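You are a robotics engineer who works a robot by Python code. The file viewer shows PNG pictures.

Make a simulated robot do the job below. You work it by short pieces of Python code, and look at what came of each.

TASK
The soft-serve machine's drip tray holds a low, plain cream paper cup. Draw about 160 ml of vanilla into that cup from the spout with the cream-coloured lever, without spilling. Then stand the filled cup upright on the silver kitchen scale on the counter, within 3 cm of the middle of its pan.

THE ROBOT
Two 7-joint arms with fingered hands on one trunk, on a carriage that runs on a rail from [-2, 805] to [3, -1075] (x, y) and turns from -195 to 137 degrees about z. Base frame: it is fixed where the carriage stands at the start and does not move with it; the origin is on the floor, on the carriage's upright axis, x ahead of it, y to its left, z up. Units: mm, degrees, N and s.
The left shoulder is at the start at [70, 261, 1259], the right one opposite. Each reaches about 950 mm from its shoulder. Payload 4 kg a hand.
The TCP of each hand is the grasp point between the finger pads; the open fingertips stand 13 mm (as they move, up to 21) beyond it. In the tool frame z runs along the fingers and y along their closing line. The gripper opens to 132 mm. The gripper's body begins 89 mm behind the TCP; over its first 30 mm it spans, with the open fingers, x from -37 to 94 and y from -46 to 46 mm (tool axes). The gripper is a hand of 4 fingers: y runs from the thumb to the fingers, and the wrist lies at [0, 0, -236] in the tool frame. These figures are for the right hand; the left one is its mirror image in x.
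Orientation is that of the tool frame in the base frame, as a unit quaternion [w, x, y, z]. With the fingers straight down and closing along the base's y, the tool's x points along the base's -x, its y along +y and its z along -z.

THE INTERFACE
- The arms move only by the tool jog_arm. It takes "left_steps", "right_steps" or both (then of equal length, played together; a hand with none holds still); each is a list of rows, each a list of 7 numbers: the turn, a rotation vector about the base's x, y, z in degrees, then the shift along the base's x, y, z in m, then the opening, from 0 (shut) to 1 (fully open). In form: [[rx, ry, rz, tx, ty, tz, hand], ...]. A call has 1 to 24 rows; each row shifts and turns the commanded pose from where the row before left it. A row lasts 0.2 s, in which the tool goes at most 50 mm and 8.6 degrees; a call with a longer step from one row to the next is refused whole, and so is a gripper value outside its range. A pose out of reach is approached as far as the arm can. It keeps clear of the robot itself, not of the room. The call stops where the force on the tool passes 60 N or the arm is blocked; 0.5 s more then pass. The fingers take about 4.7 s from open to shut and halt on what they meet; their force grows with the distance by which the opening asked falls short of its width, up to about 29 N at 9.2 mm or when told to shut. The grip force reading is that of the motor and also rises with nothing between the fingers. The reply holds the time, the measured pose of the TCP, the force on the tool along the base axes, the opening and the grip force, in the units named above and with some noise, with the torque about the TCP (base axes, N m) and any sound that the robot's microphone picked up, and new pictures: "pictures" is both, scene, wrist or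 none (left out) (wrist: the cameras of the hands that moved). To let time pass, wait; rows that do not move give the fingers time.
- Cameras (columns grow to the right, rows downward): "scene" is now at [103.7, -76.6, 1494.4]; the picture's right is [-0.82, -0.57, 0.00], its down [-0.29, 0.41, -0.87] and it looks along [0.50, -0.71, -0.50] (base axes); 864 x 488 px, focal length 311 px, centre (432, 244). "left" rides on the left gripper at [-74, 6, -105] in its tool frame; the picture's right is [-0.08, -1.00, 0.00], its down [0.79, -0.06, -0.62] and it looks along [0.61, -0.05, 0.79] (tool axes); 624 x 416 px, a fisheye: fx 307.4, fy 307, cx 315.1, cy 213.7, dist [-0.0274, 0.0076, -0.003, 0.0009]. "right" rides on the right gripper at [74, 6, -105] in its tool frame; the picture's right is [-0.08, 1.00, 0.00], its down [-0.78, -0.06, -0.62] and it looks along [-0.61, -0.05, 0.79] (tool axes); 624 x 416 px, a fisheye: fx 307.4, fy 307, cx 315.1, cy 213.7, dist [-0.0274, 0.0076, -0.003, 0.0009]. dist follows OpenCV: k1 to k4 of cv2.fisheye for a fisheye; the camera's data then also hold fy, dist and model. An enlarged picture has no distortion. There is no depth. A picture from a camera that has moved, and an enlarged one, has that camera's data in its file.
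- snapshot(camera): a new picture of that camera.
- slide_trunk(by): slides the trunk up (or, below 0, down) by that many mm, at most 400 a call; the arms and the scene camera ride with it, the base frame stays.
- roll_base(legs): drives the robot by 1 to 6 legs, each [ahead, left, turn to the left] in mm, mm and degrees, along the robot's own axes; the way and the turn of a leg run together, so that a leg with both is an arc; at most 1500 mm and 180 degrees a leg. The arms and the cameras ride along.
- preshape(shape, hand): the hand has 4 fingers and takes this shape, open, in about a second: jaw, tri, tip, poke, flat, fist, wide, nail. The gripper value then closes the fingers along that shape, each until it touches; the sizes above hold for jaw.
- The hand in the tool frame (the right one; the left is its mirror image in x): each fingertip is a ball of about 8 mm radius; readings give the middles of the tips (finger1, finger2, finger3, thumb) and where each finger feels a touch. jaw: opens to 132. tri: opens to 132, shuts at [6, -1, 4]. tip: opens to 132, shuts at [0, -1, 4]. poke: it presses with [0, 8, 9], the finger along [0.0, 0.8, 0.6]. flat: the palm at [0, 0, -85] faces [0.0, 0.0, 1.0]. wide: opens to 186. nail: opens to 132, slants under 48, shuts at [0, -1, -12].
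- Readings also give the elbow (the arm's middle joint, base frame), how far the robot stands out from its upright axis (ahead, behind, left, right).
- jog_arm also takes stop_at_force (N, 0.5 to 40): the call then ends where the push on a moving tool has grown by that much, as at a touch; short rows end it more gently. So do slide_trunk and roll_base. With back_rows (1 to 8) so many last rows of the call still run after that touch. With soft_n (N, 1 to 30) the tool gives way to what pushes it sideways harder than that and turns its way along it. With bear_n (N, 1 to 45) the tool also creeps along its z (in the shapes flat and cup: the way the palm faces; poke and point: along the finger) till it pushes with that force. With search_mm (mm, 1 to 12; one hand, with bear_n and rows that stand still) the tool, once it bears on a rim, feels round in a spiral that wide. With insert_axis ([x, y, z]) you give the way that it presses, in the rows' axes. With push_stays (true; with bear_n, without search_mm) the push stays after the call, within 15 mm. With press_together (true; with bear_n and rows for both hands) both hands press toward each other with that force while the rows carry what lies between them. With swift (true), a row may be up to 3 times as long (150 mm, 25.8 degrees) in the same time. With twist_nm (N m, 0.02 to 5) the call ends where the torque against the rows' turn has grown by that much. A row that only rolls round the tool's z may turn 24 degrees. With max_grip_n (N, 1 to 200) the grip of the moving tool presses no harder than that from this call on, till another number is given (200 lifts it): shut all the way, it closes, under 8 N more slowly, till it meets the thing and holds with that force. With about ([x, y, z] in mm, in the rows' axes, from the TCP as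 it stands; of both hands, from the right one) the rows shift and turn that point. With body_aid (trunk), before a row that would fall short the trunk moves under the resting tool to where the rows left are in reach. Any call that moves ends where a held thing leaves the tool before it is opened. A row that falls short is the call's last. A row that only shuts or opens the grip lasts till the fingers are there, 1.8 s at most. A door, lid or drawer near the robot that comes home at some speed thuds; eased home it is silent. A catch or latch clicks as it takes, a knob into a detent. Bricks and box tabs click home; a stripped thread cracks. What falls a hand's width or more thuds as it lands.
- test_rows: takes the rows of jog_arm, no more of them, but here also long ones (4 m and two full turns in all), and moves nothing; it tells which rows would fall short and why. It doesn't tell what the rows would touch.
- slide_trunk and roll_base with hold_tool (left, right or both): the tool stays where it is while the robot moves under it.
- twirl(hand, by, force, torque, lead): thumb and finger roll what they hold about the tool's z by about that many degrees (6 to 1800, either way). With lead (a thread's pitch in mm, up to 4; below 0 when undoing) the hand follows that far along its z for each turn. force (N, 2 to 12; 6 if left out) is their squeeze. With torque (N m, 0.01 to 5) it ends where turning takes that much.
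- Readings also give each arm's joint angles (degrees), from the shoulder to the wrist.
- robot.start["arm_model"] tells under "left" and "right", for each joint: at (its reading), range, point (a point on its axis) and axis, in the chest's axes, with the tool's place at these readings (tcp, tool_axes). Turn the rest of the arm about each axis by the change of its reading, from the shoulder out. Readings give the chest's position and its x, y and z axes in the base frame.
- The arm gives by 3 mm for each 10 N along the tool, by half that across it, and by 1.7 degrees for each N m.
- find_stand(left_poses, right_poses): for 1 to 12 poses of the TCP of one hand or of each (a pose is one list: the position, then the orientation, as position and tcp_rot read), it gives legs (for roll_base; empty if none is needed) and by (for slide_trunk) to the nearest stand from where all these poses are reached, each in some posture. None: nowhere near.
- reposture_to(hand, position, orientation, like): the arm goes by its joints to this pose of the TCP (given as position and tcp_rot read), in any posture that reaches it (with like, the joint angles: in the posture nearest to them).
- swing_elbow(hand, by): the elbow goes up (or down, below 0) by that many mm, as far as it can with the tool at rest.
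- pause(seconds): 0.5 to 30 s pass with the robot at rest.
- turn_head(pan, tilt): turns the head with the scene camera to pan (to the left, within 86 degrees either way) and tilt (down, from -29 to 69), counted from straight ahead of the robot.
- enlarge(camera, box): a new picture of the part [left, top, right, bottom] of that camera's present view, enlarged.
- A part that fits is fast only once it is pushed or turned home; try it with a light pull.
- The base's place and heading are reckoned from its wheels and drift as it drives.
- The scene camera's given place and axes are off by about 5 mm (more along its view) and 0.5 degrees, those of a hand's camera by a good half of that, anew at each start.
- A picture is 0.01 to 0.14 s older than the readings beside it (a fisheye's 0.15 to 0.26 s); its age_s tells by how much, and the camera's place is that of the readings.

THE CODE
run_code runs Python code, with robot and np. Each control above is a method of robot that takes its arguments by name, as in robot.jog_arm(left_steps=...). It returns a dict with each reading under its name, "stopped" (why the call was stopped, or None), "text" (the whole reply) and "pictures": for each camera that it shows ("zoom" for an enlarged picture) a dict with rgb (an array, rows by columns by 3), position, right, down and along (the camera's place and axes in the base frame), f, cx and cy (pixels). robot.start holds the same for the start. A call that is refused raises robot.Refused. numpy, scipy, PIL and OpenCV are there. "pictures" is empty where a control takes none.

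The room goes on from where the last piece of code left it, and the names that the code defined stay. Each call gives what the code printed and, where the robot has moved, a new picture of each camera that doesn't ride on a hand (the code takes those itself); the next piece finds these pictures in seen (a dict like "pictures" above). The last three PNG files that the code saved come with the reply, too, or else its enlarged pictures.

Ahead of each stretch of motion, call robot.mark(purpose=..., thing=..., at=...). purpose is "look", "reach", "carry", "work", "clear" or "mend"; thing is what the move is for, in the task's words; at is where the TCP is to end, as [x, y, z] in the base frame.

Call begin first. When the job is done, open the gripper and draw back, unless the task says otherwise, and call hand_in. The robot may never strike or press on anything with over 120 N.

Request:
begin()

```text
The code runs in /workdir/runs/start0.
time: 0.0
left_position: [329.1, -62.6, 1479.5]
left_tcp_rot: [0.0, -0.001, 1.0, -0.001]
left_wrist_force: [1.0, -0.6, 0.6]
left_wrist_torque: [0.02, 0.0, -0.01]
left_opening: 132.0
left_finger_force: 0.0
left_shape: jaw
left_fingertips: [[-22.9, 73.3, 4.9], [0.7, 74.9, 4.8], [23.4, 73.8, 5.1], [0.7, -75.7, 3.8]]
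left_joint angles: [145.0, 0.4, -90.1, 61.6, -38.6, 113.0, -17.4]
left_elbow: [282.8, 233.7, 1563.2]
right_position: [266.2, -406.0, 1484.9]
right_tcp_rot: [0.0, -0.001, 1.0, 0.0]
right_wrist_force: [0.9, -0.4, -1.1]
right_wrist_torque: [0.03, -0.01, 0.02]
right_opening: 132.2
right_finger_force: 0.1
right_shape: jaw
right_fingertips: [[23.1, 73.9, 5.1], [0.0, 73.8, 4.1], [-22.8, 73.9, 4.4], [0.3, -74.4, 4.7]]
right_joint angles: [22.5, 146.0, 3.7, 89.3, -32.8, 115.2, 93.0]
right_elbow: [-17.4, -466.5, 1554.7]
trunk travel left (down, up): [-736.0, 204.0]
robot x, y, heading: [-0.4, 4.1, 0.2]
stands out: [439.0, 218.0, 1015.0, 1285.0]
chest position: [-0.1, -0.3, 1259.0]
chest axes: [[1.0, 0.0, 0.0], [0.0, 1.0, 0.0], [0.0, 0.0, 1.0]]
head pan, tilt: [-55.0, 30.0]
at 0 s; pictures: scene
```

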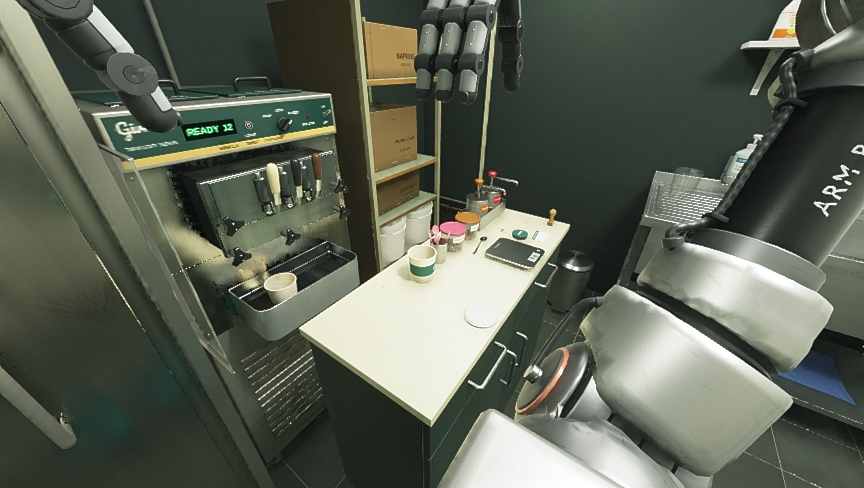

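```python
from PIL import Image
import json
s=robot.start
print(s.keys())
print(s['arm_model'])
for k,v in s['pictures']['scene'].items():
    if k!='rgb': print(k,v)
def save(p,name):
    Image.fromarray(p['rgb']).save(name)
z1=robot.enlarge(camera='scene',box=[170,130,380,290])
z2=robot.enlarge(camera='scene',box=[210,230,370,350])
z3=robot.enlarge(camera='scene',box=[400,160,580,300])
for k,v in z1['pictures']['zoom'].items():
    if k!='rgb': print(k,v)
    else: print(v.shape)
```

```text
dict_keys(['stopped', 'text', 'time', 'left_position', 'left_tcp_rot', 'left_wrist_force', 'left_wrist_torque', 'left_opening', 'left_finger_force', 'left_shape', 'left_fingertips', 'left_joint angles', 'left_elbow', 'right_position', 'right_tcp_rot', 'right_wrist_force', 'right_wrist_torque', 'right_opening', 'right_finger_force', 'right_shape', 'right_fingertips', 'right_joint angles', 'right_elbow', 'trunk travel left (down, up)', 'robot x, y, heading', 'stands out', 'chest position', 'chest axes', 'head pan, tilt', 'pictures', 'arm_model'])
{'left': {'at': [144.97, 0.37, -90.07, 61.64, -38.63, 113.04, -17.45], 'range': [[-66.0, 170.0], [-23.0, 147.0], [-147.0, 147.0], [2.0, 144.0], [-164.0, 164.0], [-115.0, 115.0], [-172.0, 172.0]], 'point': [[70.0, 187.9, 0.0], [70.0, 261.0, 0.0], [134.2, 261.7, 91.5], [284.0, 232.1, 305.2], [329.0, 154.4, 369.3], [329.5, -62.1, 457.5], [329.5, -62.2, 402.5]], 'axis': [[0.0, -1.0, 0.0], [-0.8188, 0.0, 0.574], [-0.574, -0.0064, -0.8188], [0.8188, 0.0013, -0.574], [-0.2768, 0.8769, -0.3929], [0.9536, 0.3011, 0.0001], [-0.0006, 0.0015, 1.0]], 'slides': [False, False, False, False, False, False, False], 'tcp': [329.6, -62.5, 221.2], 'tool_axes': [[-1.0, -0.0013, -0.0006], [-0.0013, 1.0, -0.0015], [0.0006, -0.0015, -1.0]]}, 'right': {'at': [22.51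, 145.98, 3.73, 89.3, -32.81, 115.16, 92.99], 'range': [[-66.0, 170.0], [-23.0, 147.0], [-147.0, 147.0], [2.0, 144.0], [-164.0, 164.0], [-115.0, 115.0], [-172.0, 172.0]], 'point': [[70.0, -188.0, 0.0], [70.0, -261.1, 0.0], [34.5, -323.6, 85.6], [-19.8, -467.8, 298.3], [65.5, -480.4, 367.1], [265.2, -405.2, 462.6], [265.2, -405.1, 407.6]], 'axis': [[0.0, -1.0, 0.0], [-0.9238, 0.0, -0.3829], [-0.3173, -0.5595, 0.7657], [-0.2739, 0.8271, 0.4908], [0.9039, 0.0471, 0.4251], [-0.0523, 0.9986, 0.0004], [-0.0001, 0.0004, -1.0]], 'slides': [False, False, False, False, False, False, False], 'tcp': [265.2, -405.1, 226.3], 'tool_axes': [[-1.0, 0.0, 0.0001], [0.0, 1.0, 0.0004], [-0.0001, 0.0004, -1.0]]}}
position [ 103.7  -76.6 1494.4]
right [-0.8187 -0.5742  0.    ]
down [-0.2867  0.4087 -0.8664]
along [ 0.4975 -0.7094 -0.4993]
f 311.0
cx 432.0
cy 244.0
age_s 0.108
position [ 103.7  -76.6 1494.4]
right [-0.8187 -0.5742  0.    ]
down [-0.2867  0.4087 -0.8664]
along [ 0.4975 -0.7094 -0.4993]
f 948.6
cx 910.8
cy 347.7
age_s 0.108
(488, 864, 3)
at 0 s; pictures: 002_zoom.png, 003_zoom.png, 004_zoom.png
```

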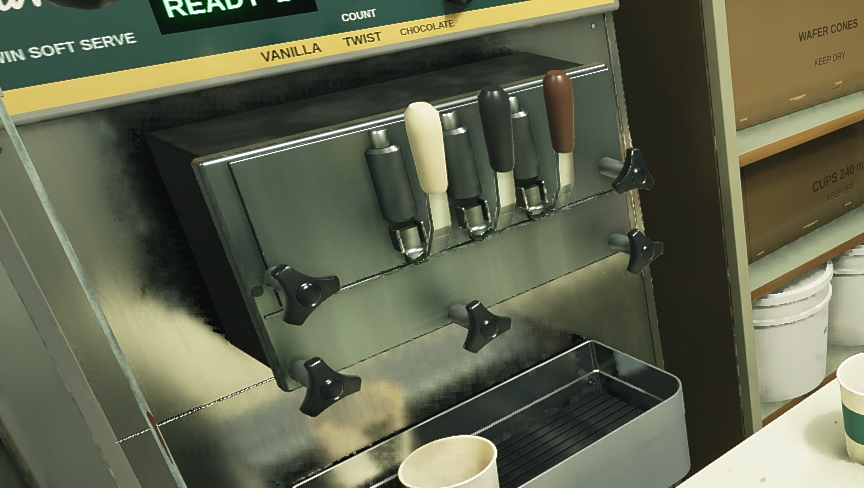

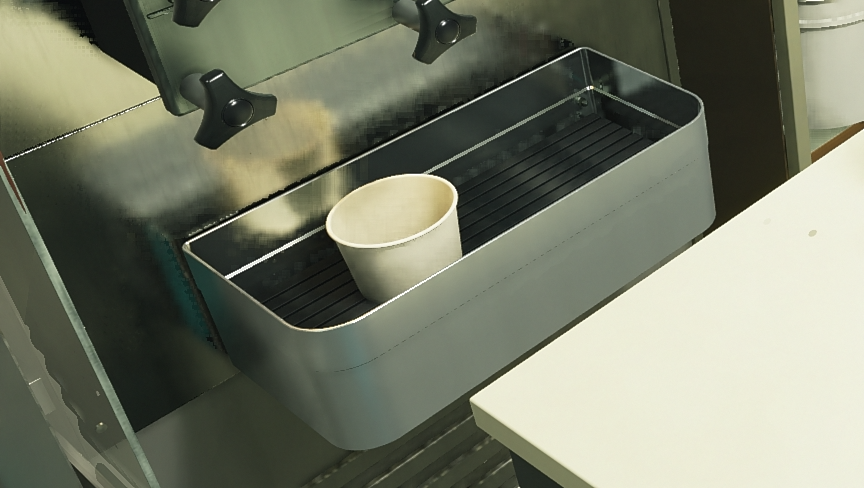

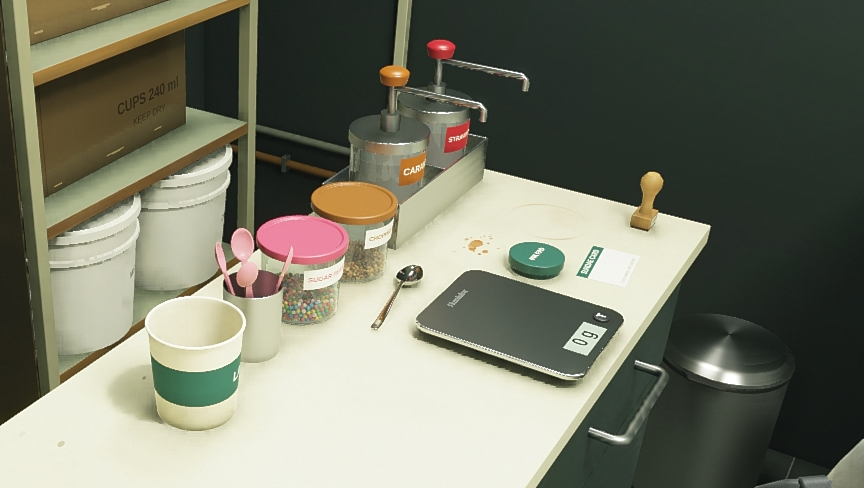

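```python
l=robot.snapshot(camera='left'); r=robot.snapshot(camera='right')
L0=l['pictures']['left']; R0=r['pictures']['right']
save(L0,'l0.png'); save(R0,'r0.png')
for p in (L0,R0):
    print({k:v for k,v in p.items() if k!='rgb'})
S0=s['pictures']['scene']
Z1=z1['pictures']['zoom'];Z2=z2['pictures']['zoom'];Z3=z3['pictures']['zoom']
z4=robot.enlarge(camera='scene',box=[90,70,350,190]); Z4=z4['pictures']['zoom']; save(Z4,'z4.png')
```

```text
{'position': array([ 404.1,  -56.2, 1584.4]), 'right': array([ 7.77e-02, -9.97e-01, -1.00e-04]), 'down': array([-0.7855, -0.0613,  0.6159]), 'along': array([-0.6141, -0.0477, -0.7878]), 'f': 307.4, 'cx': 315.1, 'cy': 213.7, 'fy': 307.0, 'dist': array([-0.0274,  0.0076, -0.003 ,  0.0009]), 'model': 'fisheye', 'age_s': 0.243}
{'position': array([ 192.9, -399.2, 1590. ]), 'right': array([ 7.70e-02,  9.97e-01, -1.00e-04]), 'down': array([ 0.7858, -0.0607,  0.6155]), 'along': array([ 0.6137, -0.0474, -0.7882]), 'f': 307.4, 'cx': 315.1, 'cy': 213.7, 'fy': 307.0, 'dist': array([-0.0274,  0.0076, -0.003 ,  0.0009]), 'model': 'fisheye', 'age_s': 0.226}
at 0 s; pictures: l0.png, r0.png, z4.png
```

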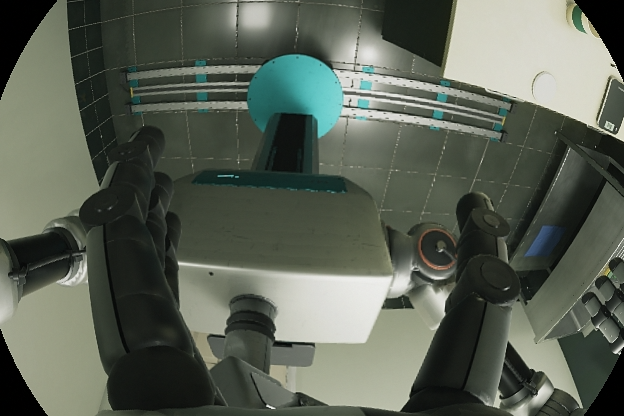

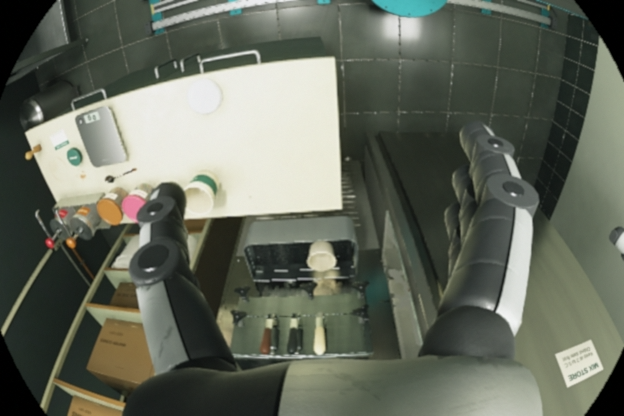

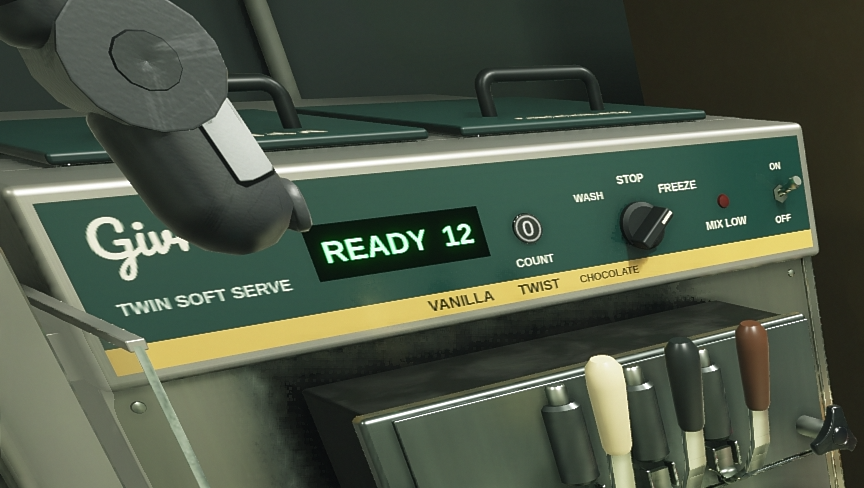

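```python
RZ1=robot.enlarge(camera='right',box=[220,200,390,380])['pictures']['zoom']
RZ2=robot.enlarge(camera='right',box=[280,225,370,295])['pictures']['zoom']
RZ3=robot.enlarge(camera='right',box=[40,70,170,200])['pictures']['zoom']
for p in (RZ1,RZ2,RZ3):
    print({k:(v if k!='rgb' else v.shape) for k,v in p.items()})
```

```text
{'position': array([ 192.9, -399.2, 1590. ]), 'right': array([ 7.70e-02,  9.97e-01, -1.00e-04]), 'down': array([ 0.7858, -0.0607,  0.6155]), 'along': array([ 0.6137, -0.0474, -0.7882]), 'f': 918.3, 'cx': 349.1, 'cy': 42.5, 'age_s': 0.226, 'rgb': (624, 624, 3)}
{'position': array([ 192.9, -399.2, 1590. ]), 'right': array([ 7.70e-02,  9.97e-01, -1.00e-04]), 'down': array([ 0.7858, -0.0607,  0.6155]), 'along': array([ 0.6137, -0.0474, -0.7882]), 'f': 2060.0, 'cx': 241.9, 'cy': -9.0, 'age_s': 0.226, 'rgb': (624, 624, 3)}
{'position': array([ 192.9, -399.2, 1590. ]), 'right': array([ 7.70e-02,  9.97e-01, -1.00e-04]), 'down': array([ 0.7858, -0.0607,  0.6155]), 'along': array([ 0.6137, -0.0474, -0.7882]), 'f': 640.7, 'cx': 953.3, 'cy': 576.8, 'age_s': 0.226, 'rgb': (624, 624, 3)}
at 0 s; pictures: 008_zoom.png, 009_zoom.png, 010_zoom.png
```

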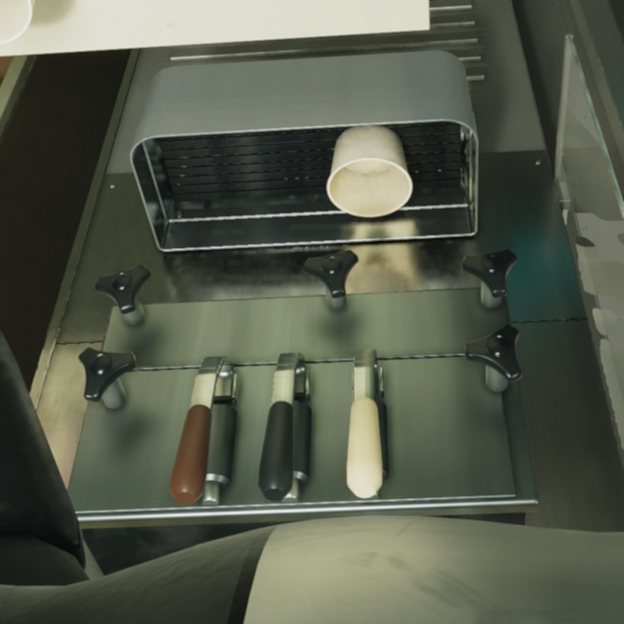

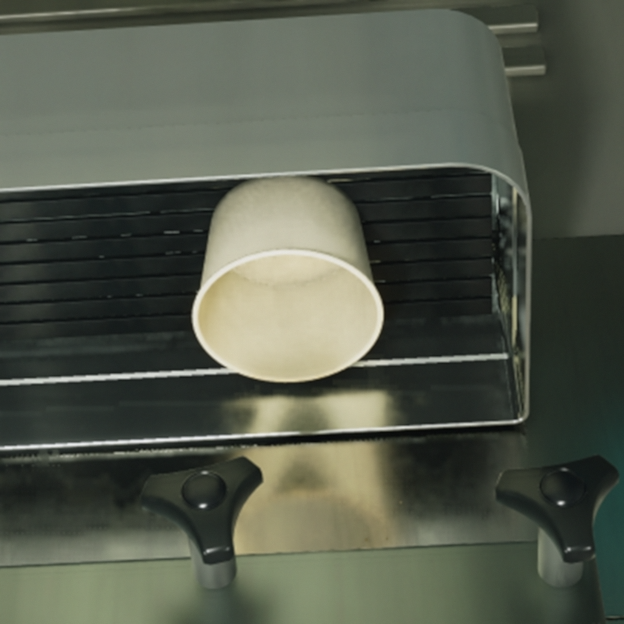

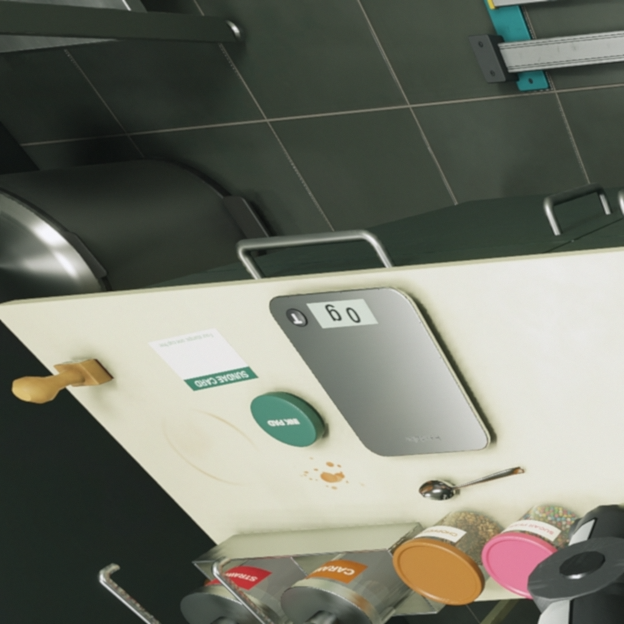

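```python
import cv2
from scipy.spatial.transform import Rotation as Rot
from scipy.optimize import least_squares
np.set_printoptions(precision=1,suppress=True,linewidth=150)
def ray(p,u,v):
    if p.get('model')=='fisheye':
        K=np.array([[p['f'],0,p['cx']],[0,p['fy'],p['cy']],[0,0,1]])
        xy=cv2.fisheye.undistortPoints(np.array([[[u,v]]],float),K,np.array(p['dist'],float))[0,0]
    else: xy=((u-p['cx'])/p['f'],(v-p['cy'])/p['f'])
    d=np.array(p['along'])+xy[0]*np.array(p['right'])+xy[1]*np.array(p['down'])
    return np.array(p['position'],float),d/np.linalg.norm(d)
def proj(p,X):
    X=np.atleast_2d(np.array(X,float))-np.array(p['position'])
    c=np.stack([X@np.array(p['right']),X@np.array(p['down']),X@np.array(p['along'])],1)
    if p.get('model')=='fisheye':
        r=np.hypot(c[:,0],c[:,1]); th=np.arctan2(r,c[:,2]); k=p['dist']
        td=th*(1+k[0]*th**2+k[1]*th**4+k[2]*th**6+k[3]*th**8)
        return np.stack([p['f']*td*c[:,0]/r+p['cx'],p['fy']*td*c[:,1]/r+p['cy']],1)
    return np.stack([p['f']*c[:,0]/c[:,2]+p['cx'],p['f']*c[:,1]/c[:,2]+p['cy']],1)
def tri(*obs):
    A=np.zeros((3,3));b=np.zeros(3);rs=[]
    for p,u,v in obs:
        o,d=ray(p,u,v);M=np.eye(3)-np.outer(d,d);A+=M;b+=M@o;rs.append((o,d))
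    X=np.linalg.solve(A,b)
    return X,[round(float(np.linalg.norm(np.cross(X-o,d))),1) for o,d in rs]
def onplane(p,u,v,ax,val):
    o,d=ray(p,u,v); return o+d*(val-o[ax])/d[ax]
pts={
'cup rim c':[(Z2,393,210),(RZ2,288,316)],
'cream top':[(Z1,420,104),(RZ1,365,494)],
'black top':[(Z1,492,88),(RZ1,276,497)],
'brown top':[(Z1,557,72),(RZ1,186,501)],
'cream bot':[(Z1,434,191),(RZ1,366,402)],
'brown bot':[(Z1,564,151),(RZ1,200,407)],
'knob mid':[(Z1,491,327),(RZ1,332,265)],
'knob LL':[(Z1,336,390),(RZ1,493,264)],
'knob UL':[(Z1,310,294),(RZ1,498,348)],
'knob UR':[(Z1,640,172),(RZ1,98,368)],
'knob LR':[(Z1,650,253),(RZ1,121,284)],
'tray back L':[(Z2,185,243),(RZ1,476,235)],
'tray back R':[(Z2,582,47),(RZ1,161,250)],
'door UL':[(Z1,196,162),(RZ1,537,502)],
'ink':[(Z3,537,255),(RZ3,283,421)],
'scale btn':[(Z3,600,317),(RZ3,297,318)],
'counter corner far':[(Z3,710,226),(RZ3,0,305)],
'counter corner mach':[(Z2,472,398),(RZ1,429,29)],
'counter corner near':[(S0,431,421),(R0,335,57)],
'lid':[(S0,479,315),(R0,205,96)],
'glass bottom':[(S0,234,373),(RZ1,570,37)],
'pink lid':[(Z3,303,238),(RZ3,520,563)],
'brown lid':[(Z3,354,201),(RZ3,440,571)],
}
for k,o in pts.items(): print(k,*tri(*o))
```

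```text
cup rim c [ 902.6 -431.1  930.7] [3.3, 3.3]
cream top [ 789.9 -434.4 1302.1] [1.5, 1.5]
black top [ 789.3 -492.6 1301.7] [1.1, 1.1]
brown top [ 788.4 -551.6 1302.4] [0.9, 0.9]
cream bot [ 798.6 -432.9 1233.3] [2.4, 2.4]
brown bot [ 797.9 -552.4 1232.6] [2.8, 2.8]
knob mid [ 817.1 -460.8 1096.1] [2.6, 2.6]
knob LL [ 816.5 -326.8 1102.2] [1.3, 1.3]
knob UL [ 817.2 -332.5 1181.5] [1.7, 1.7]
knob UR [ 815.2 -641.9 1185.1] [2.0, 2.0]
knob LR [ 820.9 -642.6 1099.7] [0.5, 0.5]
tray back L [ 977.8 -321.1  937.5] [2.7, 2.7]
tray back R [ 984.2 -667.7  932. ] [3.7, 3.7]
door UL [ 875.5 -313.7 1273.4] [3.8, 3.8]
ink [  442.  -1173.9   914. ] [2.6, 2.6]
scale btn [  336.9 -1076.8   916.3] [2.8, 2.8]
counter corner far [  302.  -1374.1   909.8] [1.8, 1.8]
counter corner mach [ 720.5 -363.5  902.8] [2.4, 2.4]
counter corner near [ 302.6 -362.5  898.8] [3.4, 3.4]
lid [ 358.8 -670.2  906.8] [4.9, 4.9]
glass bottom [ 799.4 -212.5  827.8] [2.1, 2.1]
pink lid [ 616.  -949.8  976.7] [5.8, 5.8]
brown lid [  610.7 -1042.1   986.3] [3.1, 3.1]
at 0 s; pictures: none, as the robot has not moved
```

```python
Z5=robot.enlarge(camera='scene',box=[245,150,325,225])['pictures']['zoom']
Z6=robot.enlarge(camera='scene',box=[250,262,320,312])['pictures']['zoom']
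RZ4=robot.enlarge(camera='right',box=[280,295,350,365])['pictures']['zoom']
for p in (Z5,Z6,RZ4):
    print({k:(v if k!='rgb' else v.shape) for k,v in p.items() if k in('f','cx','cy','rgb')})
```

```text
{'f': 2023.7, 'cx': 1388.5, 'cy': 611.6, 'rgb': (488, 864, 3)}
{'f': 3035.5, 'cx': 1866.7, 'cy': -175.7, 'rgb': (488, 864, 3)}
{'f': 2293.4, 'cx': 312.9, 'cy': -623.1, 'rgb': (624, 624, 3)}
at 0 s; pictures: 011_zoom.png, 012_zoom.png, 013_zoom.png
```

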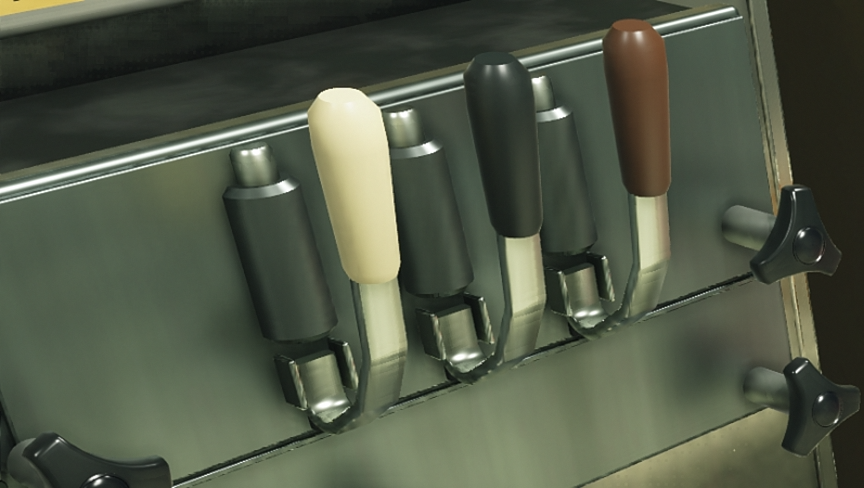

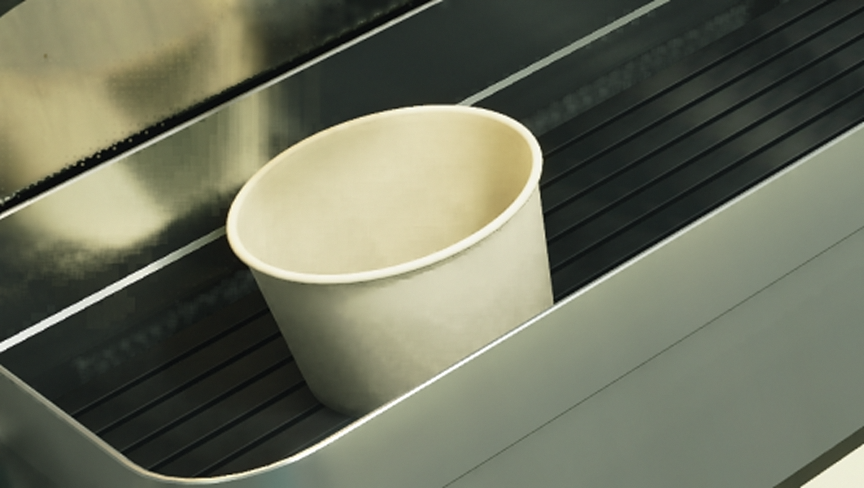

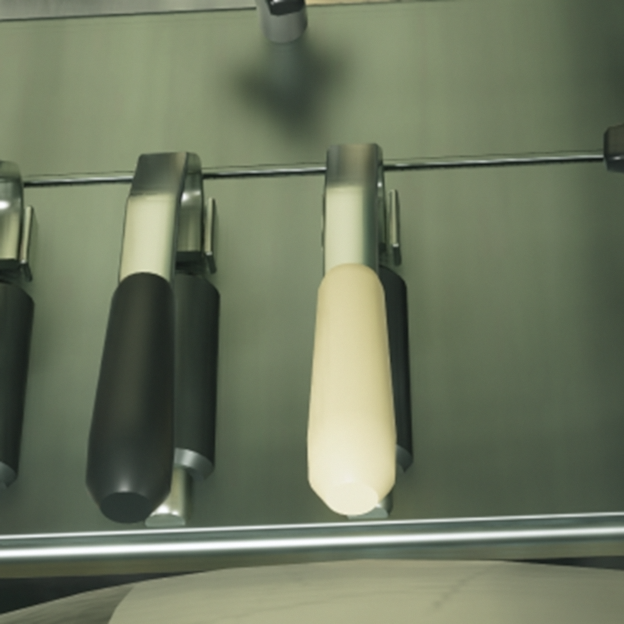

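```python
pts={
'cream top':[(Z5,338,96),(RZ4,352,499)],
'black top':[(Z5,494,59),(RZ4,124,506)],
'cream bot front':[(Z5,376,283),(RZ4,351,264)],
'fork L top front':[(Z5,291,360),(RZ4,396,258)],
'fork L bot front':[(Z5,304,409),(RZ4,393,191)],
'fork2 L top front':[(Z5,433,313),(RZ4,208,268)],
'fork2 L bot front':[(Z5,443,360),(RZ4,211,200)],
'bend':[(Z5,388,358),(RZ4,351,187)],
}
for k,o in pts.items(): print(k,*tri(*o))
def fit_circle(obs,x0):
    def res(x):
        out=[]
        for p,ps in obs:
            for u,v in ps:
                P=onplane(p,u,v,2,x[2]); out.append(np.hypot(P[0]-x[0],P[1]-x[1])-x[3])
        return out
    r=least_squares(res,x0); return r.x,np.round(r.fun,1)
rimS=[(227,230),(240,192),(280,152),(350,118),(430,104),(500,113),(535,138),(543,162),(530,200),(480,244),(400,276),(330,284),(270,276),(238,255)]
rimR=[(191,318),(205,279),(240,256),(286,248),(335,257),(370,283),(384,315),(372,348),(335,373),(288,383),(240,374),(205,350)]
print(fit_circle([(Z6,rimS),(RZ2,rimR)],[900,-431,930,45]))
for z in (930,935,940):
    print(z,'front edge S',onplane(Z2,400,298,2,z),onplane(Z2,660,140,2,z),'R',onplane(RZ1,200,133,2,z),onplane(RZ1,420,121,2,z))
for x in (860,865,870,875):
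    print(x,'door bottom S',onplane(Z1,288,391,0,x),onplane(Z1,600,262,0,x),'R',onplane(RZ1,200,302,0,x),onplane(RZ1,420,290,0,x))
print('glass',tri((Z4,146,343),(R0,0,0)))
for u,v in [(146,343)]: print(onplane(Z4,u,v,1,-212))
print('cup bottom', [ (z,onplane(Z6,345,415,2,z),onplane(RZ2,286,176,2,z)) for z in (860,870,880)])
```

```text
cream top [ 792.6 -434.5 1299.8] [2.0, 2.0]
black top [ 792.2 -494.4 1299.6] [2.0, 2.0]
cream bot front [ 797.8 -433.8 1230.8] [2.7, 2.7]
fork L top front [ 858.7 -423.9 1190.9] [0.9, 0.9]
fork L bot front [ 857.  -423.6 1170. ] [2.4, 2.4]
fork2 L top front [ 859.7 -483.9 1190.7] [0.6, 0.6]
fork2 L bot front [ 856.9 -482.7 1170.2] [2.1, 2.1]
bend [ 805.3 -434.3 1200.4] [1.8, 1.8]
(array([ 897.2, -430.1,  936. ,   45. ]), array([ 2.6,  3.4,  4.8,  4.7,  1.9, -1.5, -3.7, -4.2, -3.5, -1.8, -0.6, -0.3,  0.9,  1.6,  1.9,  4.3,  4.7,  3.5,  1.4, -1.7, -2.9, -4.2, -5.1,
       -3.6, -2.4, -0.4]))
930 front edge S [ 815. -378.  930.] [ 819.  -608.2  930. ] R [ 808.6 -594.5  930. ] [ 809.1 -377.3  930. ]
935 front edge S [ 808.7 -375.3  935. ] [ 812.6 -603.5  935. ] R [ 803.9 -593.   935. ] [ 804.5 -377.5  935. ]
940 front edge S [ 802.4 -372.6  940. ] [ 806.3 -598.8  940. ] R [ 799.2 -591.5  940. ] [ 799.8 -377.7  940. ]
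860 door bottom S [ 860.  -308.8 1095.6] [ 860.  -609.9 1092.2] R [ 860.  -582.7 1092.3] [ 860.  -388.6 1090.7]
865 door bottom S [ 865.  -310.3 1093. ] [ 865.  -613.4 1089.5] R [ 865.  -584.1 1088.5] [ 865.  -388.5 1086.9]
870 door bottom S [ 870.  -311.9 1090.3] [ 870.  -616.9 1086.9] R [ 870.  -585.4 1084.8] [ 870.  -388.4 1083.2]
875 door bottom S [ 875.  -313.4 1087.7] [ 875.  -620.4 1084.2] R [ 875.  -586.8 1081.1] [ 875.  -388.4 1079.5]
glass (array([ 241.2, -183.9, 1577.9]), [136.1, 136.1])
[ 786.3 -212.  1361.5]
cup bottom [(860, array([ 913.1, -401.5,  860. ]), array([ 876.1, -430.6,  860. ])), (870, array([ 900.3, -396.3,  870. ]), array([ 866.7, -430.2,  870. ])), (880, array([ 887.6, -391.2,  880. ]), array([ 857.4, -429.7,  880. ]))]
at 0 s; pictures: none, as the robot has not moved
```

```python
print('fridge floor',onplane(R0,378,133,2,0),onplane(R0,455,132,2,0))
print('base disc',onplane(L0,297,53,2,60),onplane(L0,247,97,2,60),onplane(L0,343,97,2,60))
LZ1=robot.enlarge(camera='left',box=[440,100,624,380])['pictures']['zoom']
Z7=robot.enlarge(camera='scene',box=[600,0,864,260])['pictures']['zoom']
RZ5=robot.enlarge(camera='right',box=[350,90,600,410])['pictures']['zoom']
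for p in (LZ1,Z7,RZ5):
    print({k:(v if k!='rgb' else v.shape) for k,v in p.items() if k in('f','cx','cy','rgb','along')})
```

```text
fridge floor [882.3 -97.1   0. ] [880.5 380.5   0. ]
base disc [189.8  14.8  60. ] [-52.3 259.1  60. ] [ -23.3 -231.1   60. ]
{'along': array([-0.6, -0. , -0.8]), 'f': 221.1, 'cx': 149.6, 'cy': 149.6, 'rgb': (624, 624, 3)}
{'along': array([ 0.5, -0.7, -0.5]), 'f': 583.7, 'cx': 53.2, 'cy': 458.0, 'rgb': (488, 864, 3)}
{'along': array([ 0.6, -0. , -0.8]), 'f': 221.7, 'cx': 148.5, 'cy': 148.5, 'rgb': (624, 624, 3)}
at 0 s; pictures: 014_zoom.png, 015_zoom.png, 016_zoom.png
```

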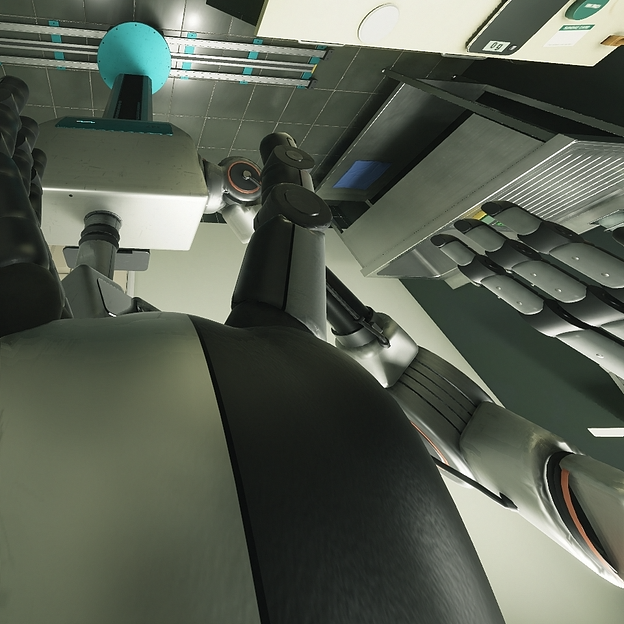

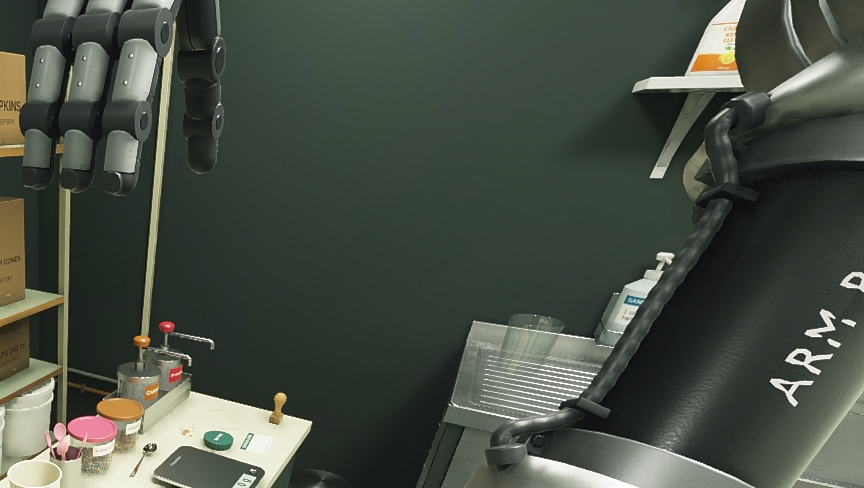

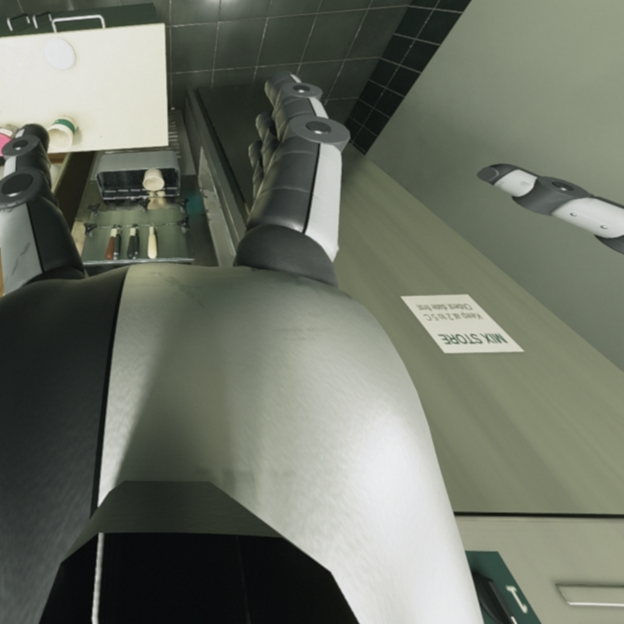

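```python
from PIL import ImageDraw
AM=s['arm_model']
def fk(hand,q,chest=np.array([0,0,1259.]),C=np.eye(3)):
    m=AM[hand]; R=np.eye(3); t=np.zeros(3); P=[]
    for i in range(7):
        p=np.array(m['point'][i]); a=np.array(m['axis'][i]); a=a/np.linalg.norm(a)
        P.append(R@p+t)
        Ri=Rot.from_rotvec(a*np.radians(q[i]-m['at'][i])).as_matrix()
        t=R@(p-Ri@p)+t; R=R@Ri
    tcp=R@np.array(m['tcp'])+t; T=R@np.array(m['tool_axes']).T
    return chest+C@tcp, C@T, [chest+C@p for p in P]
print(fk('right',s['right_joint angles']))
print(fk('right',[0,0,0,0,0,0,0]))
Z8=robot.enlarge(camera='scene',box=[215,215,315,275])['pictures']['zoom']
def overlay(p,Xs,name,r=2,col='red'):
    im=Image.fromarray(p['rgb']).copy(); d=ImageDraw.Draw(im)
    for u,v in proj(p,Xs): d.ellipse([u-r,v-r,u+r,v+r],fill=col)
    im.save(name)
overlay(Z8,[[898,-432,z] for z in range(1000,1101,10)],'o.png')
print('seam',onplane(Z2,420,340,0,809),onplane(Z2,660,203,0,812),'bottom',onplane(Z2,420,430,0,809))
print('green cup',onplane(Z3,196,412,2,900), 'spoons',onplane(Z3,250,345,2,900))
print('green rim',tri((Z3,195,321),(R0,199,202)))
```

```text
(array([ 265.1, -405.1, 1485.2]), array([[-1.,  0., -0.],
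       [ 0.,  1.,  0.],
       [ 0.,  0., -1.]]), [array([  70., -188., 1259.]), array([  70. , -261.1, 1259. ]), array([  34.5, -323.6, 1344.6]), array([ -19.8, -467.7, 1557.4]), array([  65.6, -480.3, 1626.1]), array([ 265.3, -405.2, 1721.5]), array([ 265.3, -405.1, 1666.5])])
(array([  69.9, -326. ,  319.7]), array([[ 0.,  1.,  0.],
       [ 1., -0., -0.],
       [-0.,  0., -1.]]), [array([  70., -188., 1259.]), array([  70. , -261.1, 1259. ]), array([  70. , -261.1, 1147.2]), array([ 101.3, -261.2,  886.5]), array([  70. , -261.1,  780.7]), array([  70. , -325.9,  556. ]), array([  70. , -325.9,  501. ])])
seam [ 809.  -379.8  894.4] [ 812.  -593.   879.7] bottom [ 809.  -361.7  824.3]
green cup [ 595.1 -723.   900. ] spoons [ 618.4 -846.1  900. ]
green rim (array([ 592. , -719.7, 1001.2]), [0.2, 0.2])
at 0 s; pictures: o.png
```

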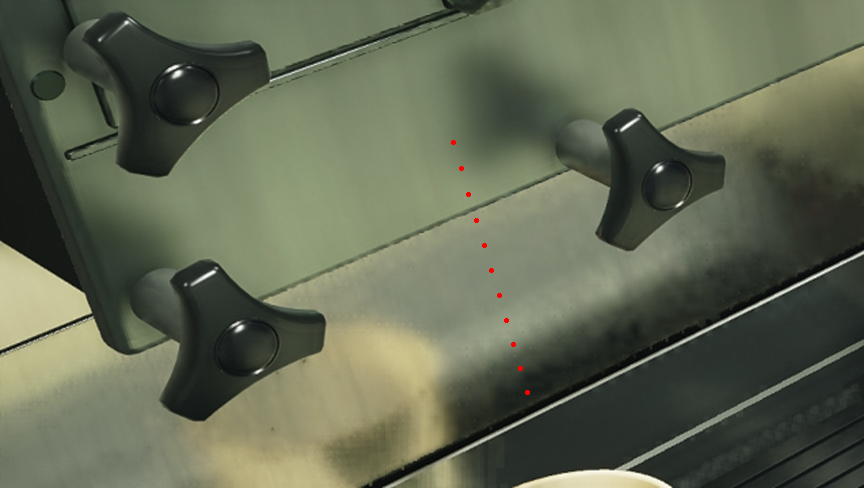

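```python
def Rtool(pitch,yaw=0,roll=0):
    # right hand, camera underneath; pitch = degrees below horizontal
    t=np.radians(pitch); z=np.array([np.cos(t),0,-np.sin(t)]); y=np.array([0,1.,0]); x=np.cross(y,z)
    return Rot.from_euler('z',yaw,degrees=True).as_matrix()@np.stack([x,y,z],1)@Rot.from_euler('z',roll,degrees=True).as_matrix()
def quat(R):
    q=Rot.from_matrix(R).as_quat(); return [float(q[3]),float(q[0]),float(q[1]),float(q[2])]
def q2R(q): return Rot.from_quat([q[1],q[2],q[3],q[0]]).as_matrix()
def Cz(h): return Rot.from_euler('z',h,degrees=True).as_matrix()
def ik(hand,p,R,q0,chest,C,w=0.02):
    rg=np.array(AM[hand]['range']); q0=np.clip(np.array(q0,float),rg[:,0]+1e-3,rg[:,1]-1e-3)
    def res(q):
        t,T,_=fk(hand,q,chest,C)
        return np.r_[t-p,300*Rot.from_matrix(T@R.T).as_rotvec(),w*(q-q0)]
    r=least_squares(res,q0,bounds=(rg[:,0],rg[:,1]))
    return r.x,np.linalg.norm(r.fun[:6]),fk(hand,r.x,chest,C)[2][3]
poses={'look':([720,-431,1030],Rtool(25)),'lever':([795,-434,1268],Rtool(15)),'lever2':([755,-434,1210],Rtool(-15)),'cup':([894,-431,922],Rtool(40,-10)),'scale':([410,-1020,965],Rtool(40,-65))}
for by,h,dz in [(0,0,0),(-200,0,0),(-200,15,0),(-250,25,0),(-150,25,0)]:
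    print('stand',by,h)
    for k,(p,R) in poses.items():
        q,e,el=ik('right',np.array(p,float),R,[40,40,0,80,0,40,90],np.array([0,by,1259.+dz]),Cz(h))
        print('  ',k,q,round(e,1),el)
```

```text
stand 0 0
   look [  22.9   45.7   -5.9   97.2 -142.8   49.5  102.2] 0.0 [ 201.1 -525.4 1029.3]
   lever [  59.5   49.8  -23.8   85.3 -135.5   53.8  104.2] 0.0 [ 300.1 -537.6 1156.9]
   lever2 [ 32.2  51.5 -31.1  91.  -56.1 -20.9  20.3] 0.0 [ 222.9 -542.6 1066.3]
   cup [  71.    29.3  -72.6   27.6 -115.8   29.7  104.4] 0.0 [ 394.1 -417.2 1157.2]
   scale [  19.    84.7  -35.7   38.2 -103.3   28.7  120.1] 0.0 [ 111.3 -630.3 1217.4]
stand -200 0
   look [  57.    45.4  -58.7  107.7 -164.    64.5  150.8] 0.2 [ 314.4 -707.5 1120. ]
   lever [  65.1   31.6  -32.3   96.2 -158.6   70.9  122.6] 0.0 [ 377.  -642.  1145.9]
   lever2 [ 40.6  32.8 -47.   99.1 -46.  -44.   -4.7] 0.0 [ 298.1 -643.7 1025.8]
   cup [  69.9   15.9  -66.    39.2 -148.8   45.1  134.8] 0.0 [ 418.2 -536.  1145.4]
   scale [  87.1  100.9 -102.5   94.8 -142.6   56.6  172. ] 0.1 [  29.4 -832.7 1254.3]
stand -200 15
   look [  38.7   66.4  -41.6  120.7 -164.    67.3  157.8] 0.5 [ 340.6 -723.9 1142.5]
   lever [  52.3   52.1  -17.3  109.7 -154.4   76.6  125.8] 0.0 [ 407.8 -659.6 1138.2]
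   lever2 [ 22.9  52.2 -31.7 112.6 -44.7 -51.5  -0.7] 0.0 [ 323.1 -678.2 1047.1]
   cup [  50.5   38.7  -39.3   67.4 -159.6   58.6  135. ] 0.0 [ 432.4 -579.8 1085.2]
   scale [  81.2  123.4 -102.6   96.5 -141.2   48.3  172. ] 0.1 [  47.6 -796.9 1279.8]
stand -250 25
   look [-48.7 124.4  -1.4 129.8  -5.1 -70.5  53.3] 0.0 [ 465.5 -660.5 1374.1]
   lever [ -31.   110.9   42.1  115.3 -143.    64.1  172. ] 0.1 [ 407.1 -723.9 1377.9]
   lever2 [  9.6  57.4 -20.9 119.7 -45.2 -60.2  -0.8] 0.0 [ 361.6 -709.  1056.6]
   cup [  40.7   47.9  -31.1   78.2 -161.5   64.9  141.6] 0.0 [ 459.2 -616.8 1077.9]
   scale [ -40.3   23.1   87.6  106.8 -155.7   73.1  117.7] 0.0 [  54.7 -705.4 1006.2]
stand -150 25
   look [ -1.   98.2 -41.  126.8 -13.6 -56.7  30.4] 0.0 [ 352.8 -683.7 1291.4]
   lever [ -0.2 129.  -27.2 121.3   0.5 -40.3  44.2] 0.0 [ 325.9 -615.3 1482.5]
   lever2 [-14.2  56.8   8.1 118.3 -45.6 -43.9   4.1] 0.0 [ 289.2 -649.9 1057.3]
   cup [  31.8   55.9  -22.2   77.  -153.7   57.   134.3] 0.0 [ 428.1 -571.6 1088.6]
   scale [ -52.2   33.4   87.    83.9 -145.2   58.2  117.5] 0.0 [  61.9 -664.3 1077.7]
at 0 s; pictures: none, as the robot has not moved
```

```python
pl=[[*p,*quat(R)] for p,R in poses.values()]+[[905,-431,915,*quat(Rtool(45,0))],[410,-1040,955,*quat(Rtool(40,-60))]]
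r=robot.find_stand(right_poses=pl); print(r['text'])
def row(p0,R0_,p1,R1,op):
    rv=np.degrees(Rot.from_matrix(R1@R0_.T).as_rotvec())
    return [*map(float,rv),*map(float,(np.array(p1,float)-np.array(p0,float))/1000),float(op)]
cur=(np.array(s['right_position']),q2R(s['right_tcp_rot']))
seq=[cur,poses['look'],([730,-434,1280],Rtool(15)),poses['lever'],poses['lever2'],poses['lever'],([700,-434,1280],Rtool(15)),([760,-410,1035],Rtool(40,-10)),poses['cup'],([760,-410,1035],Rtool(30,-10)),([450,-750,1080],Rtool(40,-50)),poses['scale']]
rows=[row(*a,*b,1) for a,b in zip(seq[:-1],seq[1:])]
print(robot.test_rows(right_steps=rows)['text'])
```

```text
legs: [[0.4, -150.9, 0.0], [0.0, 0.0, 30.0]]
by: 0.0
right hand would fall short: row 1, 4, 5, 8, 9, 10 (row 1: joint 1, 7 at its end (1 is at the shoulder); short by 19.0 mm and 2.0 degrees; another posture of the arm reaches the last pose; with body_aid the robot looks for a place from which the rows are in reach)
right fingertips at the last pose, as now bent (base frame): [[471.0, -978.0, 944.0], [478.0, -991.0, 962.0], [484.0, -1005.0, 979.0], [342.0, -1053.0, 962.0]]
at 0 s; pictures: scene
```

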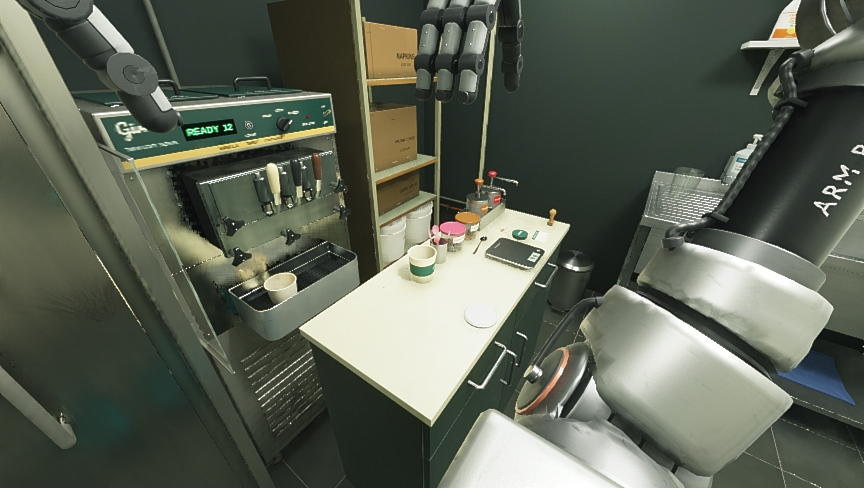

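```python
for by,h,dz in [(-130,10,0),(-150,15,0),(-120,20,0),(-150,30,0)]:
    print('stand',by,h)
    for k,(p,R) in poses.items():
        q,e,el=ik('right',np.array(p,float),R,[30,60,-30,80,20,-55,-50],np.array([0,by,1259.+dz]),Cz(h))
        print('  ',k,q,round(e,1),el)
    for k in ('cup','scale'):
        p,R=poses[k]; R=R@Cz(180)
        q,e,el=ik('right',np.array(p,float),R,[30,60,-30,80,20,-55,130],np.array([0,by,1259.+dz]),Cz(h))
        print('   up',k,q,round(e,1),el)
ch=np.array([0,-140,1259.]);C=Cz(15)
q1,e,el=ik('right',np.array([700,-431,1030.]),Rtool(25),[30,60,-30,80,20,-55,-50],ch,C)
q0=np.array(s['right_joint angles'])
for t in np.linspace(0,1,11):
    p,T,P=fk('right',q0+(q1-q0)*t,ch,C); print(round(t,1),p,T[:,2],P[3])
```

```text
stand -130 10
   look [ 15.   49.3 -25.9 119.5   1.  -61.9 -32.8] 0.0 [ 253.3 -628.1 1021.6]
   lever [ 49.   48.9 -29.9 113.1  16.6 -71.4 -43.3] 0.0 [ 369.6 -604.5 1111. ]
   lever2 [ 17.5  23.2  -4.5 111.  -26.  -29.5 -45.7] 0.0 [ 270.4 -493.9  940.8]
   cup [ 44.7  29.3 -39.5  67.5  10.3 -56.3 -40.9] 0.0 [ 391.7 -493.4 1038.2]
   scale [-14.7  39.3  53.6  91.8   9.9 -69.4 -55.6] 0.0 [ 108.4 -635.7  991.1]
   up cup [ 44.7  29.3 -39.5  67.5  10.4 -56.3 139.1] 0.0 [ 391.7 -493.5 1038.2]
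   up scale [-14.7  39.3  53.6  91.8   9.9 -69.4 124.4] 0.0 [ 108.4 -635.7  991.1]
stand -150 15
   look [  7.   51.1 -18.9 123.2  -1.1 -64.1 -30.4] 0.0 [ 265.3 -642.8 1022.6]
   lever [ 43.9  54.6 -25.8 117.6  16.2 -73.7 -39.8] 0.0 [ 383.3 -624.  1115.3]
   lever2 [ 12.9  24.5   0.  115.  -27.7 -31.8 -44.6] 0.0 [ 278.1 -506.   935.7]
   cup [ 39.7  34.8 -36.3  74.1   9.6 -59.3 -37.4] 0.0 [ 400.5 -517.2 1031.7]
   scale [-18.9  34.8  62.5  95.8   9.6 -71.  -58.1] 0.0 [ 118.7 -632.1  979.8]
   up cup [ 39.7  34.8 -36.3  74.1   9.6 -59.3 142.6] 0.0 [ 400.5 -517.3 1031.7]
   up scale [-18.9  34.8  62.5  95.8   9.7 -71.  121.8] 0.0 [ 118.7 -632.2  979.8]
stand -120 20
   look [ -8.6  46.5   2.8 126.2   2.7 -61.4 -40. ] 0.0 [ 241.3 -598.9 1002. ]
   lever [ 27.3  66.6 -10.4 121.   20.8 -68.7 -36.6] 0.0 [ 362.9 -627.3 1137.3]
   lever2 [  5.9  26.1  12.4 119.  -18.7 -30.2 -51.3] 0.0 [ 273.6 -479.1  932.2]
   cup [ 31.9  44.5 -30.5  79.9  13.1 -58.3 -36.1] 0.0 [ 399.6 -518.2 1038.3]
   scale [-24.3  36.   72.1  88.6  13.9 -66.6 -62. ] 0.0 [ 136.9 -606.7  996.2]
   up cup [ 31.9  44.5 -30.5  79.9  13.1 -58.2 143.9] 0.0 [ 399.6 -518.3 1038.3]
   up scale [-24.3  36.   72.1  88.6  13.9 -66.6 118. ] 0.0 [ 136.9 -606.8  996.3]
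stand -150 30
   look [-18.7  34.9  20.4 132.4   2.4 -64.8 -49.2] 0.0 [ 243.1 -567.7  966.2]
   lever [ 12.4  54.2  19.  127.5  18.4 -80.7 -52.4] 0.0 [ 409.3 -571.1 1060.7]
   lever2 [ -2.6  23.2  25.7 126.1 -16.  -32.3 -55.7] 0.0 [ 282.1 -472.9  921.1]
   cup [ 15.1  54.8 -18.7  89.4  13.5 -60.1 -27.6] 0.0 [ 415.5 -556.6 1051.6]
   scale [-37.9  27.6  83.3  92.2  18.7 -64.8 -58.8] 0.0 [ 125.9 -609.9 1007.4]
   up cup [ 15.1  54.8 -18.7  89.4  13.5 -60.1 152.4] 0.0 [ 415.5 -556.6 1051.6]
   up scale [-37.9  27.6  83.3  92.2  18.7 -64.8 121.2] 0.0 [ 125.8 -609.9 1007.5]
0.0 [ 360.9 -462.7 1485.2] [-0.  0. -1.] [ 102.  -596.9 1557.4]
0.1 [ 437.7 -438.6 1443.5] [ 0.1  0.3 -1. ] [ 138.5 -637.9 1523.9]
0.2 [ 503.6 -406.5 1414.9] [ 0.2  0.5 -0.8] [ 173.  -672.  1481.7]
0.3 [ 561.3 -378.2 1398.1] [ 0.3  0.7 -0.6] [ 203.8 -698.3 1432.1]
0.4 [ 613.5 -362.4 1386.3] [ 0.4  0.8 -0.4] [ 229.8 -716.2 1376.4]
0.5 [ 661.5 -362.8 1369.6] [ 0.6  0.8 -0.1] [ 249.7 -725.3 1316.4]
0.6 [ 703.3 -377.5 1338.3] [0.7 0.7 0. ] [ 262.9 -725.4 1253.9]
0.7 [ 734.1 -399.9 1286. ] [0.9 0.5 0.1] [ 268.9 -716.5 1190.9]
0.8 [ 747.3 -421.4 1212.3] [ 0.9  0.3 -0. ] [ 267.5 -698.9 1129.5]
0.9 [ 737.1 -433.5 1123.3] [ 1.   0.1 -0.2] [ 259.  -673.  1071.6]
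1.0 [ 700. -431. 1030.] [ 0.9  0.  -0.4] [ 243.9 -639.4 1019.1]
at 0 s; pictures: none, as the robot has not moved
```

```python
robot.mark(purpose='reach',thing='soft-serve machine',at=[333,-480,1485])
r=robot.roll_base(legs=[[-11,-132,10]])
print(r['text']); S1=r['pictures']['scene']; last=r
print({k:v for k,v in S1.items() if k!='rgb'})
```

```text
time: 1.9
left_position: [335.8, -134.0, 1478.6]
left_tcp_rot: [0.0, -0.091, 0.996, 0.0]
left_wrist_force: [-0.2, -0.1, -0.3]
left_wrist_torque: [-0.01, 0.02, 0.01]
left_opening: 132.0
left_finger_force: 0.0
left_shape: jaw
left_fingertips: [[-22.9, 73.3, 4.9], [0.7, 74.9, 4.8], [23.4, 73.8, 5.1], [0.7, -75.7, 3.8]]
left_joint angles: [145.0, 0.4, -90.1, 61.6, -38.6, 113.1, -17.5]
left_elbow: [237.2, 146.9, 1565.1]
right_position: [334.2, -480.8, 1484.3]
right_tcp_rot: [0.0, -0.091, 0.996, -0.001]
right_wrist_force: [-0.2, 0.5, -0.4]
right_wrist_torque: [0.02, 0.02, -0.01]
right_opening: 132.2
right_finger_force: 0.0
right_shape: jaw
right_fingertips: [[23.1, 73.9, 5.1], [0.0, 73.8, 4.1], [-22.8, 73.9, 4.4], [0.3, -74.4, 4.7]]
right_joint angles: [22.5, 146.0, 3.7, 89.3, -32.8, 115.2, 93.0]
right_elbow: [66.7, -594.8, 1557.1]
trunk travel left (down, up): [-736.0, 204.0]
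robot x, y, heading: [-4.8, -129.8, 10.4]
stands out: [439.0, 324.0, 1149.0, 1157.0]
chest position: [-0.1, -130.2, 1258.5]
chest axes: [[0.9837, 0.18, 0.0002], [-0.18, 0.9837, 0.0001], [-0.0002, -0.0001, 1.0]]
head pan, tilt: [-55.0, 30.0]
{'position': array([ 115.5, -187.7, 1494.4]), 'right': array([-0.7, -0.7, -0. ]), 'down': array([-0.4,  0.4, -0.9]), 'along': array([ 0.6, -0.6, -0.5]), 'f': 311.0, 'cx': 432.0, 'cy': 244.0, 'age_s': 0.105}
at 2 s; pictures: scene
```

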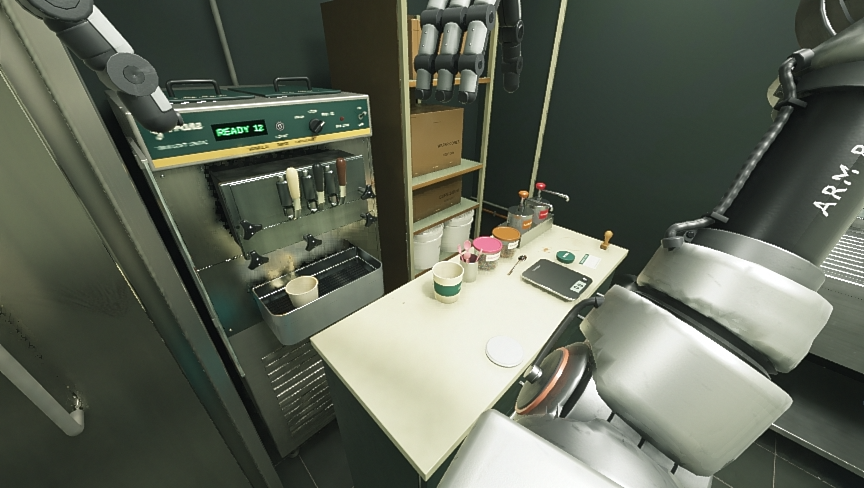

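```python
def zoom(cam,box): return robot.enlarge(camera=cam,box=[int(round(b)) for b in box])['pictures']['zoom']
def snap(cam): return robot.snapshot(camera=cam)['pictures'][cam]
def zoom_at(cam,full,X,hw,hh=None):
    u,v=proj(full,X)[0]; hh=hh or hw
    H,W=full['rgb'].shape[:2]
    return zoom(cam,[max(0,u-hw),max(0,v-hh),min(W,u+hw),min(H,v+hh)])
R1=snap('right')
A_lev=zoom_at('scene',S1,[820,-470,1235],60,38)
A_cup=zoom_at('scene',S1,[898,-431,915],45,25)
A_all=zoom_at('scene',S1,[850,-470,1080],170,100)
A_sc=zoom_at('scene',S1,[410,-1020,915],60,34)
B_lev=zoom_at('right',R1,[820,-470,1235],35)
B_cup=zoom_at('right',R1,[898,-431,915],30)
B_all=zoom_at('right',R1,[850,-470,1080],85)
B_sc=zoom_at('right',R1,[410,-1020,915],40)
save(A_all,'a.png');save(B_all,'b.png');save(R1,'c.png')
```

```text
at 2 s; pictures: a.png, b.png, c.png
```

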